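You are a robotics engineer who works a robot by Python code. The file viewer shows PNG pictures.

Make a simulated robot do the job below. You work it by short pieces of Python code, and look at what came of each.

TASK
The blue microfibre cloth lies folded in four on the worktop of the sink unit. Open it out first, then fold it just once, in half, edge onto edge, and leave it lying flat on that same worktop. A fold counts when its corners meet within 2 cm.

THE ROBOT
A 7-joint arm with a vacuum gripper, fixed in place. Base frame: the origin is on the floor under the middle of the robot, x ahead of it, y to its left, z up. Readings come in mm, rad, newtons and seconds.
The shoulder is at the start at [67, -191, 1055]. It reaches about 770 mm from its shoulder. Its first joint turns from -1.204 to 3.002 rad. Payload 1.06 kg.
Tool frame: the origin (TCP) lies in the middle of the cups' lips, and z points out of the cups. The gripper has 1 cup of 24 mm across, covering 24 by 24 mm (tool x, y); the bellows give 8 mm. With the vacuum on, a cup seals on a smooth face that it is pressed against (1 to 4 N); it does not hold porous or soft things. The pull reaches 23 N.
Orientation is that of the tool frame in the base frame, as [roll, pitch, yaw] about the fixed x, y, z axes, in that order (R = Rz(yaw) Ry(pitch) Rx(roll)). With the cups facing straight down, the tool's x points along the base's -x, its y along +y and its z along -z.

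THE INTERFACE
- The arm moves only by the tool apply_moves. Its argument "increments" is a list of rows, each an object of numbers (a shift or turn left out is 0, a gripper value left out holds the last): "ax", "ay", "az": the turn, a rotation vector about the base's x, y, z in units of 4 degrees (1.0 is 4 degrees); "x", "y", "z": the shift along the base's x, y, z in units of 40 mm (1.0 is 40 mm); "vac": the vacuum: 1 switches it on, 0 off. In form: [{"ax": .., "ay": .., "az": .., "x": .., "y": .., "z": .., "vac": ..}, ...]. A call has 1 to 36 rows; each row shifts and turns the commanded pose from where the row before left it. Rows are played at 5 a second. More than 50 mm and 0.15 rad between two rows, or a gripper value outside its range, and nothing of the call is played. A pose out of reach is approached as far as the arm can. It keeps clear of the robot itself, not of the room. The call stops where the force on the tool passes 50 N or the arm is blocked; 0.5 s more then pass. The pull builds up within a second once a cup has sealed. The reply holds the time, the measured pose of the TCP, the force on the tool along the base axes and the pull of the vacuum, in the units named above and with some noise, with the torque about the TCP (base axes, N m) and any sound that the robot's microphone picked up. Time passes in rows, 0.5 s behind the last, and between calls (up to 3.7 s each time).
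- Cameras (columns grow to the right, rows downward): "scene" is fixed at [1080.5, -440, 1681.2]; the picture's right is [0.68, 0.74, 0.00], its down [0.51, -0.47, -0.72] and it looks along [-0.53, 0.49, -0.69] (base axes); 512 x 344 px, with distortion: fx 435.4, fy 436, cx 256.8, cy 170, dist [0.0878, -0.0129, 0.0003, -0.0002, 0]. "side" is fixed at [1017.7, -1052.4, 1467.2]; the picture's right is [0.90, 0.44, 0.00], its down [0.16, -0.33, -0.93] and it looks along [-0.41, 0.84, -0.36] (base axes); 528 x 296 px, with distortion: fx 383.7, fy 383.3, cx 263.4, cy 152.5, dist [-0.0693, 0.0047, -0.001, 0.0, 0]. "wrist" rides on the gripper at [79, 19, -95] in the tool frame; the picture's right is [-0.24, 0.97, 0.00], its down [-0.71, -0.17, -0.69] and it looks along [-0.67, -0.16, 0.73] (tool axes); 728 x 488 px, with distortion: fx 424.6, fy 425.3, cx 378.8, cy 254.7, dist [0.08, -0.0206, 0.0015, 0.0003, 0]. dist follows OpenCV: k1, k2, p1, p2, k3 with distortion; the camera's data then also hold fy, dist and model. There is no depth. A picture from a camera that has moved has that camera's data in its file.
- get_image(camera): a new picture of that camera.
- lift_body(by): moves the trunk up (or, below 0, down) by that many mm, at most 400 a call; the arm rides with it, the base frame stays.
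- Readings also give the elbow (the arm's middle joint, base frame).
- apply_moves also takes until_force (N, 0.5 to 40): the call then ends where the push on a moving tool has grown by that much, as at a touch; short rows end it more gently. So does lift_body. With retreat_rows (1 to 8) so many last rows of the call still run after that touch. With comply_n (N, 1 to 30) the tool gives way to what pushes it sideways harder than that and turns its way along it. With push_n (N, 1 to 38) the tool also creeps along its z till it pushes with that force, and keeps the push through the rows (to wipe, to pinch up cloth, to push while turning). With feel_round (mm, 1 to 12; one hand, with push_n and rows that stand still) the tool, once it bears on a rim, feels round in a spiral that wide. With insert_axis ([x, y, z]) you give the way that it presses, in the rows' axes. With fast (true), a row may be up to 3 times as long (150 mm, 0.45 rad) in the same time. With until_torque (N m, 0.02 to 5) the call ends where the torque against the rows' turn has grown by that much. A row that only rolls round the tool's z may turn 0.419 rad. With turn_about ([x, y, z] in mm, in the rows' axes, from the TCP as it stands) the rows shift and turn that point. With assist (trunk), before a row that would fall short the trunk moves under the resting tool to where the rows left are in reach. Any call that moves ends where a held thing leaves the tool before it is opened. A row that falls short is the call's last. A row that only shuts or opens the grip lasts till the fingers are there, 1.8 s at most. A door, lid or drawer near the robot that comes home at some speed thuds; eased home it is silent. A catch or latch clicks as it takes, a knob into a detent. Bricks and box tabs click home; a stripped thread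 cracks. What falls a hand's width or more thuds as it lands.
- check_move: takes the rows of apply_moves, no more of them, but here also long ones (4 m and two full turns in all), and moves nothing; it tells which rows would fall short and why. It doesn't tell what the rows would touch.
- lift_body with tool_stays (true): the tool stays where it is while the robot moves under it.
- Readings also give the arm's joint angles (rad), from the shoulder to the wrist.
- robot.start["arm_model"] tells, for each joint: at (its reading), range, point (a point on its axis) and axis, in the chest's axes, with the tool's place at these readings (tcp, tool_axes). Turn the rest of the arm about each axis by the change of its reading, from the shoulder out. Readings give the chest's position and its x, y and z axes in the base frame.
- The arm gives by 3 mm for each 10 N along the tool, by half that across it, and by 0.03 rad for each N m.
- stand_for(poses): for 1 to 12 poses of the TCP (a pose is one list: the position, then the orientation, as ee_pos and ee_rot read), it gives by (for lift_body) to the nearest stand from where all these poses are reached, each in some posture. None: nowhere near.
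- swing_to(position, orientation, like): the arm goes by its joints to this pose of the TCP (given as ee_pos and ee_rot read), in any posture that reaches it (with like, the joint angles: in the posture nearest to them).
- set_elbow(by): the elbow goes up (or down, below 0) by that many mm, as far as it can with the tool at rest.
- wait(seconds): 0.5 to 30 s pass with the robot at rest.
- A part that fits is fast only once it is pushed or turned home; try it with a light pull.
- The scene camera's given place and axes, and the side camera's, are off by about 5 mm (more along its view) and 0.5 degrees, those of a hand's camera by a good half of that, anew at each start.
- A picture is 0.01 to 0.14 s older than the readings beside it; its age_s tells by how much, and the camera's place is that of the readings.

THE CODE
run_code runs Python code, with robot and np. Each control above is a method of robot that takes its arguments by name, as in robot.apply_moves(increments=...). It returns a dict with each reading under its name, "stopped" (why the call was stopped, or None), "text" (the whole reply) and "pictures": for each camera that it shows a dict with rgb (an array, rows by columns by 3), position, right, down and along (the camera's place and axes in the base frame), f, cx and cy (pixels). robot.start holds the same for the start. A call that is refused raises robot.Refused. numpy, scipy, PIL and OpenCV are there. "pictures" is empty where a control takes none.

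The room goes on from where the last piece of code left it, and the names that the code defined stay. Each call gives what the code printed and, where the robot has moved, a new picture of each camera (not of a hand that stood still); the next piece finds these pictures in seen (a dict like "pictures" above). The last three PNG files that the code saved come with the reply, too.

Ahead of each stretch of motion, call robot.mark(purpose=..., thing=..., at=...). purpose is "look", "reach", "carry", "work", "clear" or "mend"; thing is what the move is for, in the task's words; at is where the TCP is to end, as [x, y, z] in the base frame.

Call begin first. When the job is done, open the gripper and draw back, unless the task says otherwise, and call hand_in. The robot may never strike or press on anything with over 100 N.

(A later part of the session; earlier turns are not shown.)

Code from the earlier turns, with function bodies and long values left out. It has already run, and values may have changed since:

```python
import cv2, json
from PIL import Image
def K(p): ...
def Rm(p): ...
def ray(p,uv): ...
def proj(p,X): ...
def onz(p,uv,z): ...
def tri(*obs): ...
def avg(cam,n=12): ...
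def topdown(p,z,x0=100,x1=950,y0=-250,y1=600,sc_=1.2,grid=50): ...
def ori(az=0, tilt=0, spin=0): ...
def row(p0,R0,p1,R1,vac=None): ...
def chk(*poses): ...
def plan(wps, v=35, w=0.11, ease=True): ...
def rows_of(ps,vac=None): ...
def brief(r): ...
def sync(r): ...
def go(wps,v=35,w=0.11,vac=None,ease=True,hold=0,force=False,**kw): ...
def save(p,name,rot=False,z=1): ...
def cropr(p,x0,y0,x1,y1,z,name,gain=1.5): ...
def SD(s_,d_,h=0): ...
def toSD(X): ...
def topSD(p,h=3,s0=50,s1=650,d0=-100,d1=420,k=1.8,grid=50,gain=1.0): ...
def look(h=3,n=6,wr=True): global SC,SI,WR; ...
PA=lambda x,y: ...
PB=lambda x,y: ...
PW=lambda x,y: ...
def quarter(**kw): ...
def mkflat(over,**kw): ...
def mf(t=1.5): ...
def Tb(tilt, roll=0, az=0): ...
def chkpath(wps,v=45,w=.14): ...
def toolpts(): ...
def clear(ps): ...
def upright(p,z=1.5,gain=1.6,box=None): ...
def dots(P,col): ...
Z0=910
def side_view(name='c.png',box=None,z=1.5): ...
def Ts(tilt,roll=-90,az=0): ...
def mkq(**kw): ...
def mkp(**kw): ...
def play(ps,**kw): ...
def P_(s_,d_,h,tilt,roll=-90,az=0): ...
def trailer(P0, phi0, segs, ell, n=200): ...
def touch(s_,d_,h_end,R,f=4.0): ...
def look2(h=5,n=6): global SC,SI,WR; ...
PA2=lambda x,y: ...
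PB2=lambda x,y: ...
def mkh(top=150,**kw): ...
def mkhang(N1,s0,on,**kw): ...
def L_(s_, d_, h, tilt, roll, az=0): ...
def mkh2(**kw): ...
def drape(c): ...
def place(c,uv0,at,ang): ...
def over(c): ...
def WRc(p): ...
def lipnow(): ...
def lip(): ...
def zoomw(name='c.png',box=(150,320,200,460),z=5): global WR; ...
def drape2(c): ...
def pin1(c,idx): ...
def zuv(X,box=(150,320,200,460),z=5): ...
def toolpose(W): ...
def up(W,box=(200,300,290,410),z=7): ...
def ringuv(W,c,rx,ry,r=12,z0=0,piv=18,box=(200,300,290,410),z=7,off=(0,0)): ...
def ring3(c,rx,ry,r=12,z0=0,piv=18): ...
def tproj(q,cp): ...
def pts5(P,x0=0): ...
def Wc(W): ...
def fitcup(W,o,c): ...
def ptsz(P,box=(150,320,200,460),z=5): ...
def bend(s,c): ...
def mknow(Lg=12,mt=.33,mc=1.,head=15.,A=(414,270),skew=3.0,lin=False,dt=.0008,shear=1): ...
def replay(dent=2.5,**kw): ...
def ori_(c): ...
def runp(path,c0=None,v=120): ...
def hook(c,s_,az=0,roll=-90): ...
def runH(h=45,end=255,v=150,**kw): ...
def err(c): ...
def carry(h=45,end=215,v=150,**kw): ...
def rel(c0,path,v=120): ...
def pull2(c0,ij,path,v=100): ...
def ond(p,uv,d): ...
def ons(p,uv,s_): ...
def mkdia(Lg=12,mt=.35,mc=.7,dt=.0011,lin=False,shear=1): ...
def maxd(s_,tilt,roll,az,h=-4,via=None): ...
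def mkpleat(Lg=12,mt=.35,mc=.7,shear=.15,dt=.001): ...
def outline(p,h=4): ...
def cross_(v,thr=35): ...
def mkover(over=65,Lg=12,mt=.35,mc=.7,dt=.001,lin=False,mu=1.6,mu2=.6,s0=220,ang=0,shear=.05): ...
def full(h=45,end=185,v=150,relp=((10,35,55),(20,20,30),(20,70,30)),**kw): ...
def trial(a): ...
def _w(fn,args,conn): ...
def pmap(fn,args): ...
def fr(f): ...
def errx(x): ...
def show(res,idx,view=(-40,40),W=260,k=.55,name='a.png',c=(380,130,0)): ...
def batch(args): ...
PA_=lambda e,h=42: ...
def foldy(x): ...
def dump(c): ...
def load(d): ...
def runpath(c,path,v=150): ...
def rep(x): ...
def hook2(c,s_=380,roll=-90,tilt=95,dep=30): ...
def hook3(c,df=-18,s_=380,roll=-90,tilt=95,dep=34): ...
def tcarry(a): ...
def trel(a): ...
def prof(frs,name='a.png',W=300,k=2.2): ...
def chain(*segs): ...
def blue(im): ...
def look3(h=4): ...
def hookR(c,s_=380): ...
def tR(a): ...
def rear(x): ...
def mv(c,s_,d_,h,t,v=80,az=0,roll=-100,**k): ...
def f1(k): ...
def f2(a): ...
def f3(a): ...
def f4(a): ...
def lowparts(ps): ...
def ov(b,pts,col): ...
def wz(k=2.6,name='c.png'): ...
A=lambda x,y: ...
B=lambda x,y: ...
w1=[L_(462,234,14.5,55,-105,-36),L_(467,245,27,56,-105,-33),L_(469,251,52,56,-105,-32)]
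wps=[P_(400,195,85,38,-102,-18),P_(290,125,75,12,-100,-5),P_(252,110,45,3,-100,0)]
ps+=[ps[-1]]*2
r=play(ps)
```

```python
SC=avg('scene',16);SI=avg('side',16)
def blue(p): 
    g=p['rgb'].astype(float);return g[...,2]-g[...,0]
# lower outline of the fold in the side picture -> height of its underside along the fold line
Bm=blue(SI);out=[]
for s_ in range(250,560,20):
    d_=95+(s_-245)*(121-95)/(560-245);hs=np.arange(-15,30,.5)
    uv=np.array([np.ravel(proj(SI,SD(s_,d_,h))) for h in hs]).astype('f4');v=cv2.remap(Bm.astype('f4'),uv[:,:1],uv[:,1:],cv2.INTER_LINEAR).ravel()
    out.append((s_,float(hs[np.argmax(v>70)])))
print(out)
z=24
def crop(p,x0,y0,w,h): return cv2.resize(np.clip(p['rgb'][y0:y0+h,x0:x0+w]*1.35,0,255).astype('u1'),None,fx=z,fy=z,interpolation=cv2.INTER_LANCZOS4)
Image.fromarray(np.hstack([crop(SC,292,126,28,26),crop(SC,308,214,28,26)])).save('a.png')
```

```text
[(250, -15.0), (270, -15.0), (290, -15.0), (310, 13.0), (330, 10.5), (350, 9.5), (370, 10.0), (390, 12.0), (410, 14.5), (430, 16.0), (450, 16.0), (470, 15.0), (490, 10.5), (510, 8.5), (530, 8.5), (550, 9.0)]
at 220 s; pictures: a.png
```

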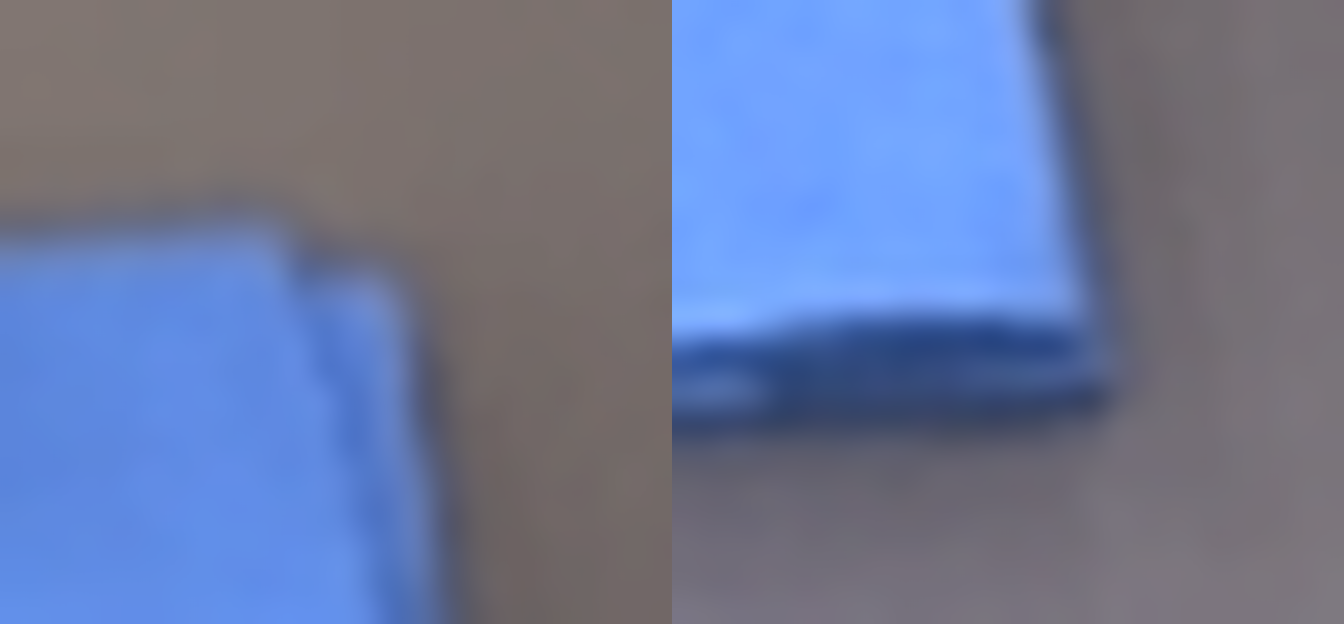

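```python
robot.mark(purpose="work",thing="blue microfibre cloth",at=SD(440,126,3).round().tolist())
ps=chain(([P_(251.5,113,16,1,-100,0)],7,.1,False),([P_(275,115,38,1,-100,0),P_(415,125,40,2,-100,0),P_(440,126,24,2,-100,0)],30,.1),([P_(440,126,3,2,-100,0)],5,.1,False));ps+=[ps[-1]]*4
print(len(ps));r=play(ps)
if r is not None and not r['stopped']:
    end=P_(400,-10,150,10,-100,0)
    robot.mark(purpose="clear",thing="blue microfibre cloth",at=end[0].round().tolist())
    ps=chain(([P_(440,126,17,2,-100,0)],7,.1,False),([P_(437,118,60,3,-100,0),end],30,.1));print(clear(ps))
    r=play(ps);print(toSD(r['elbow']))
look2(8)
```

```text
19
{'stopped': None, 'time_s': 223.5, 'ee_pos': [552.9, 44.2, 914.5], 'ee_rot': [3.108, -0.004, 2.183], 'contact_force': [0.4, -0.2, 2.2], 'pull': 0.0, 'joint angles': [2.149, 0.033, -1.536, 0.792, -1.553, 1.609, -1.421], 'elbow': [369.0, -173.3, 1077.6]}
  > mean force: [-0.33, -0.17, 1.79]
  > joints allow a turn about the tool's z of: [4.363, -1.571]
at [441.  123.1   4.5]
(9.6, 0, [-0.0, -12.0, 0.0])
{'stopped': None, 'time_s': 226.0, 'ee_pos': [429.4, -23.8, 1061.1], 'ee_rot': [2.967, -0.024, 2.185], 'contact_force': [-0.8, -0.9, 0.0], 'pull': 0.1, 'joint angles': [2.36, 0.452, -1.325, 1.564, -1.388, 1.768, -1.014], 'elbow': [338.7, -298.1, 1141.9]}
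  > joints allow a turn about the tool's z of: [4.189, -1.92]
at [401.8 -12.3 151.1]
[ 531.6 -270.4  231.9]
at 226 s; pictures: scene, wrist, side, a.png, b.png, c.png
```

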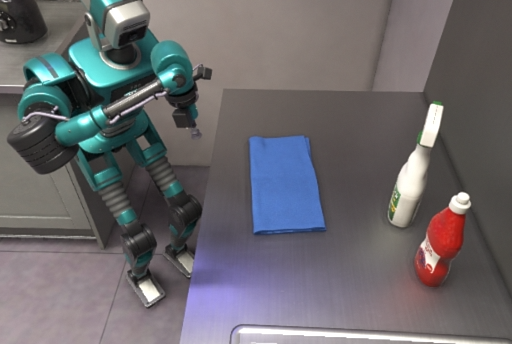

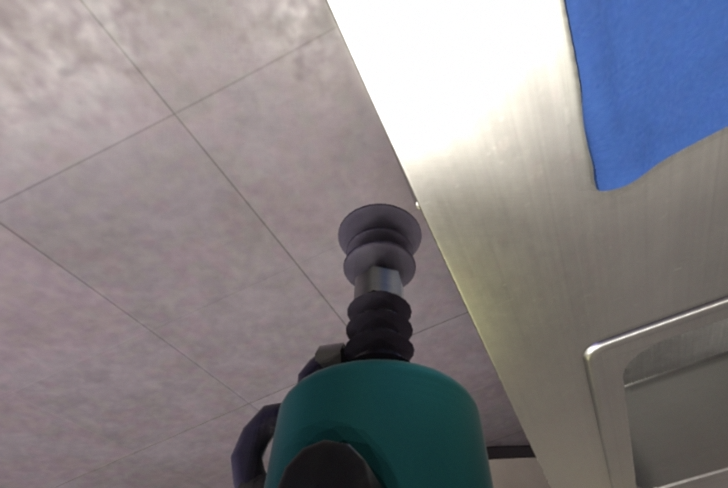

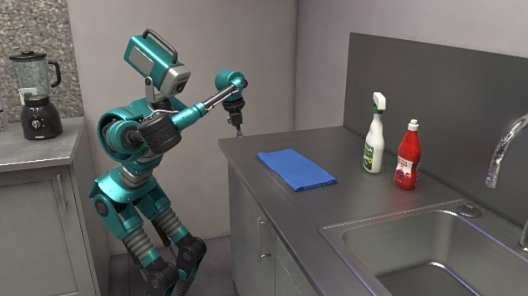

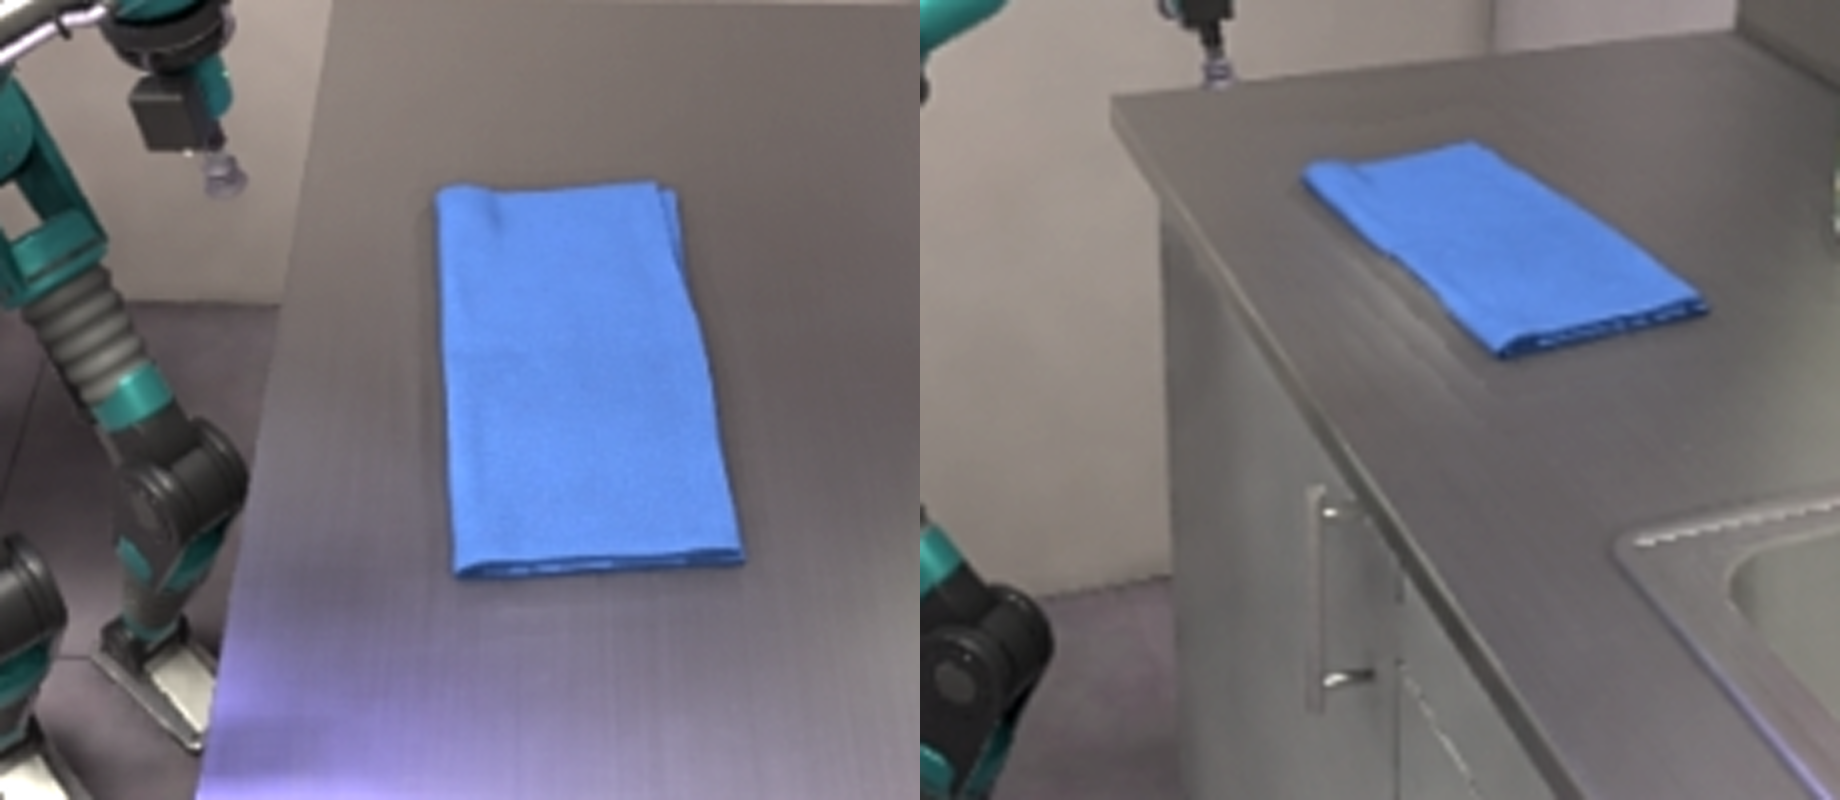

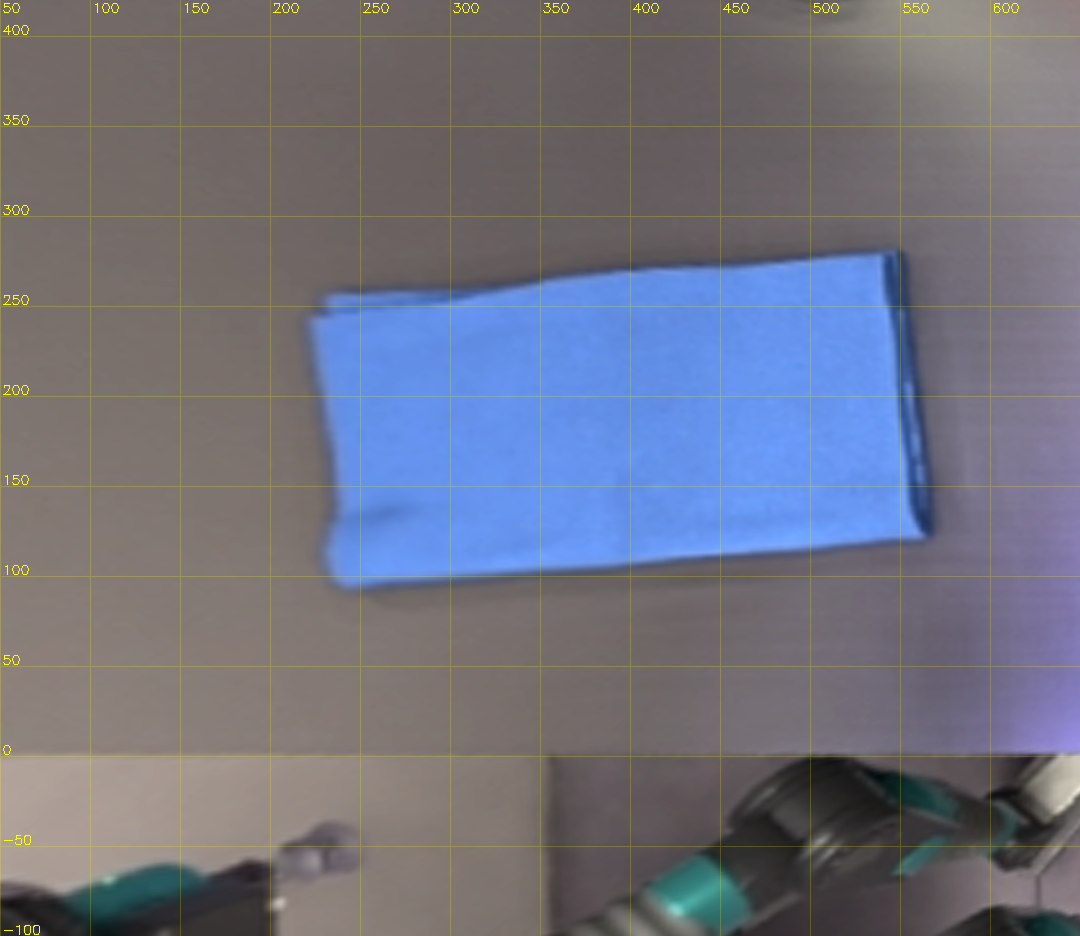

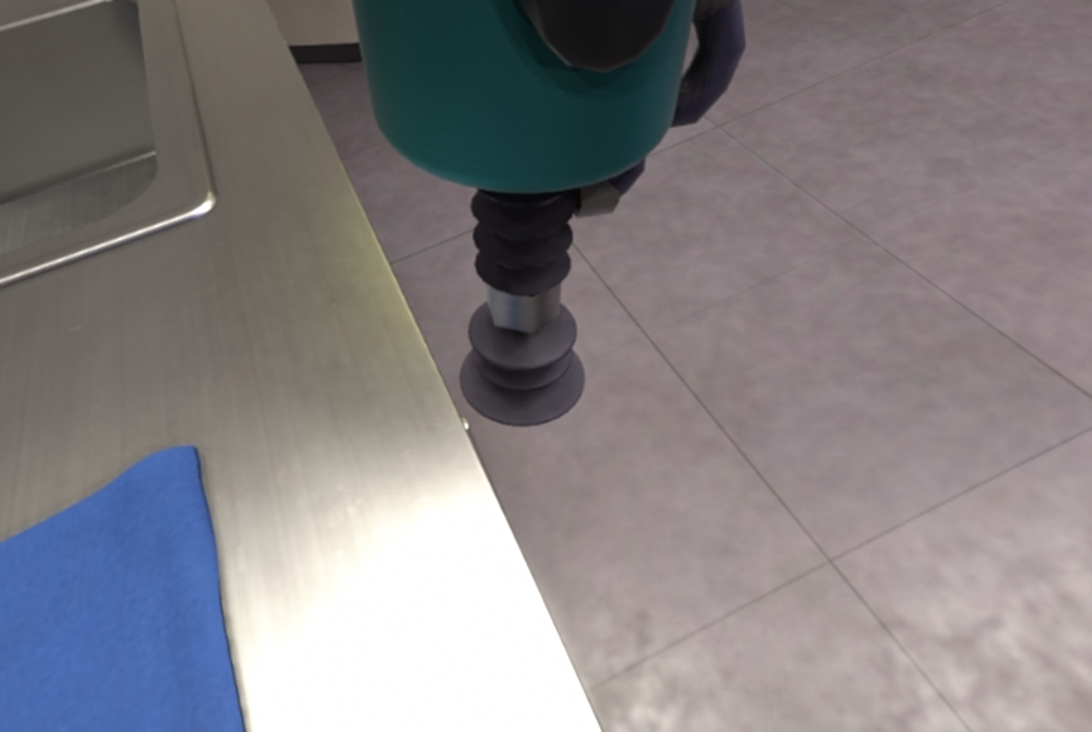

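```python
SC=avg('scene',20);SI=avg('side',12);z=24
C=lambda x0,y0,x,y:(x0+(x+.5)/z-.5,y0+(y+.5)/z-.5)
Image.fromarray(np.hstack([crop(SC,292,126,28,26),crop(SC,308,214,28,26)])).save('a.png')
for nm,t_,b_ in (('left',C(292,126,290,212),C(292,126,405,258)),('right',C(308,214,1095-672,322),C(308,214,1115-672,385))):
    for ht in (8,11):
        T_=toSD(onz(SC,t_,Z0+ht));B_=toSD(onz(SC,b_,Z0+4));print(nm,ht,T_,B_,'gap',np.linalg.norm(T_-B_).round(1))
s0=robot.start['pictures']
Image.fromarray(np.vstack([np.hstack([s0['scene']['rgb'],SC['rgb'].astype('u1'),np.zeros((344,32,3),'u1')]),np.hstack([s0['side']['rgb'],SI['rgb'].astype('u1')])])).resize((1584,960),Image.BICUBIC).save('b.png')
```

```text
left 8 [219.4 244.4   8. ] [222.2 257.7   4. ] gap 14.2
left 11 [223. 244.  11.] [222.2 257.7   4. ] gap 15.4
right 8 [541.  280.2   8. ] [545.  282.2   4. ] gap 6.0
right 11 [543.4 279.7  11. ] [545.  282.2   4. ] gap 7.6
at 226 s; pictures: a.png, b.png
```

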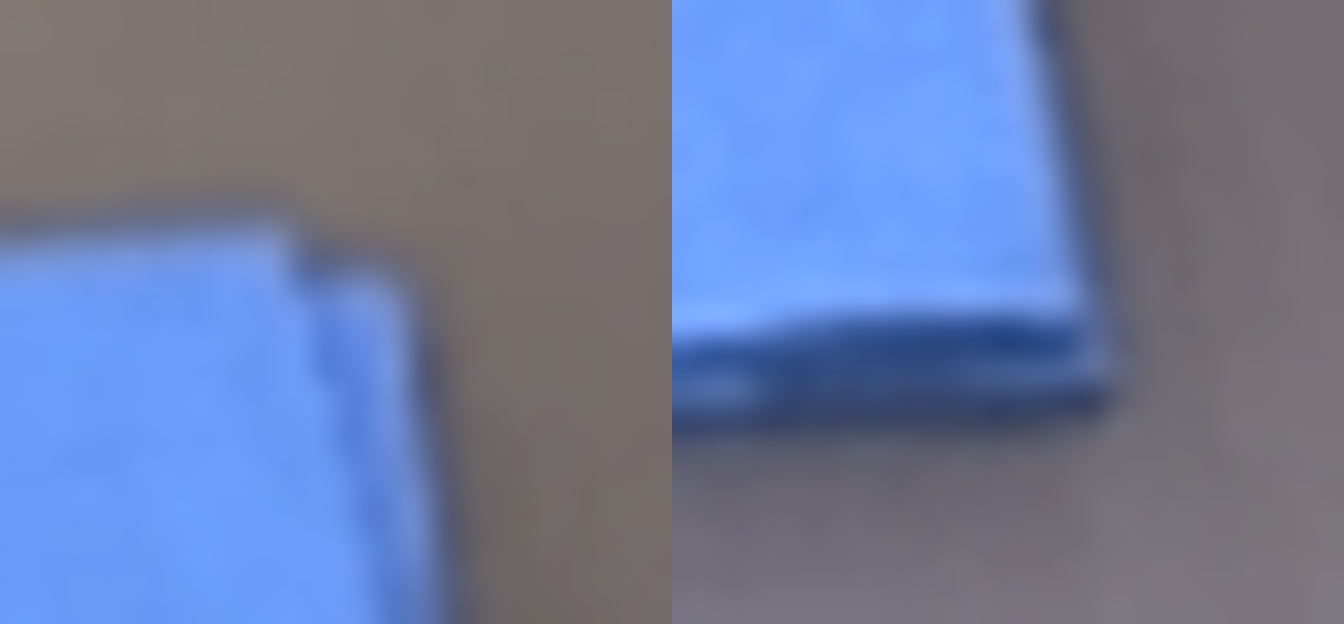

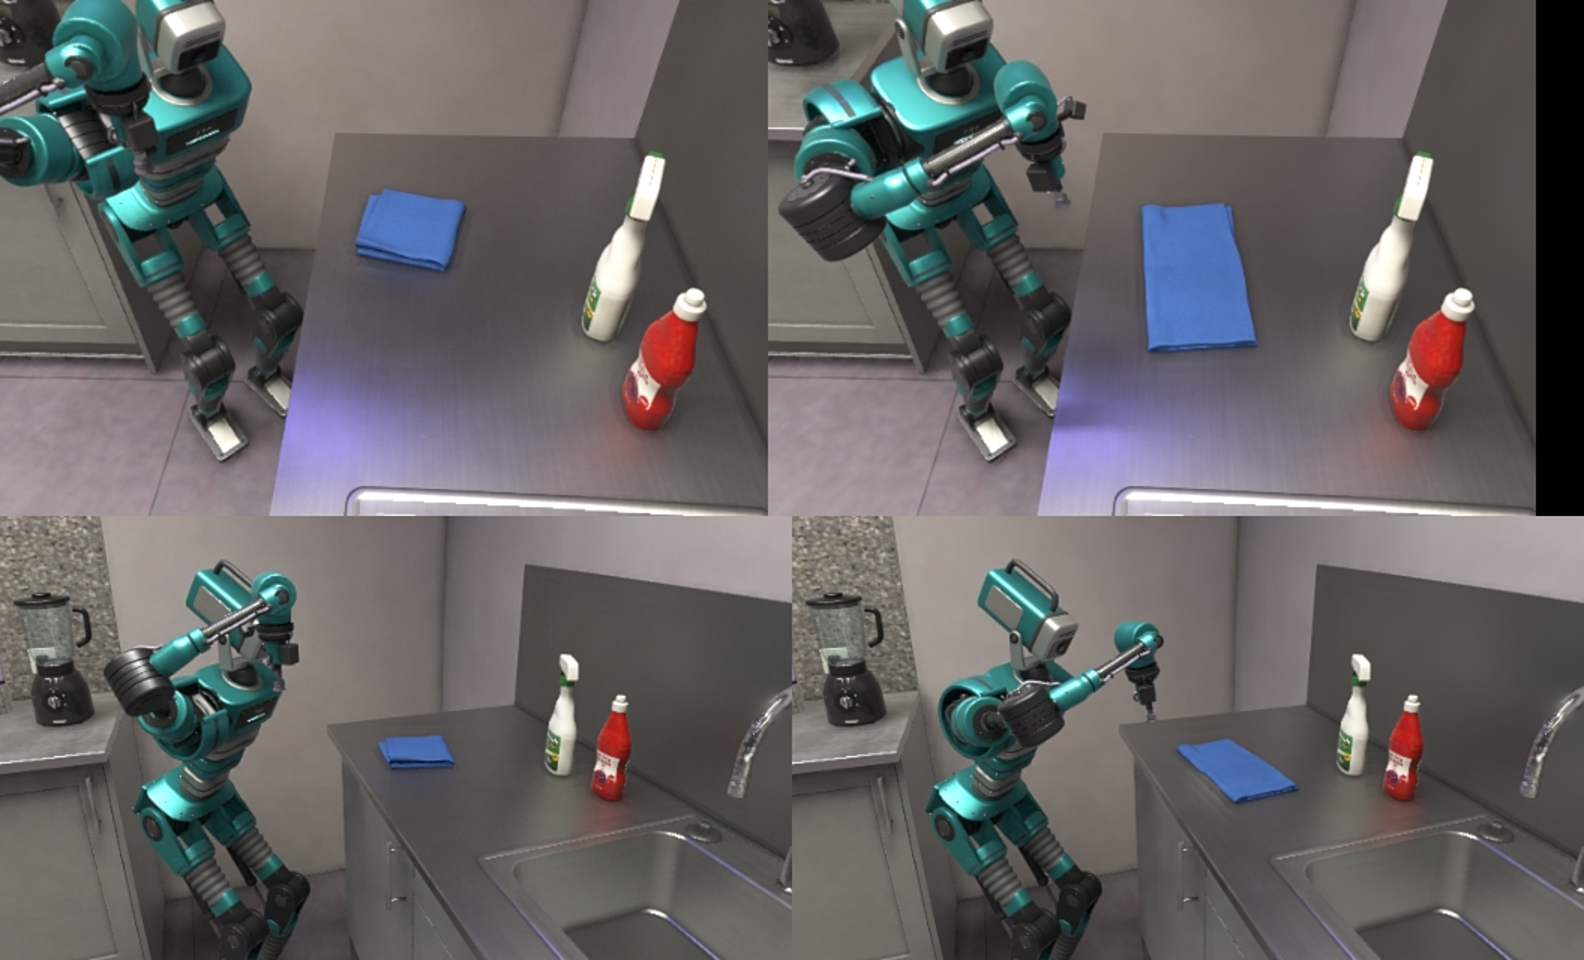

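Request:
hand_in()

```text
Handed in.
```

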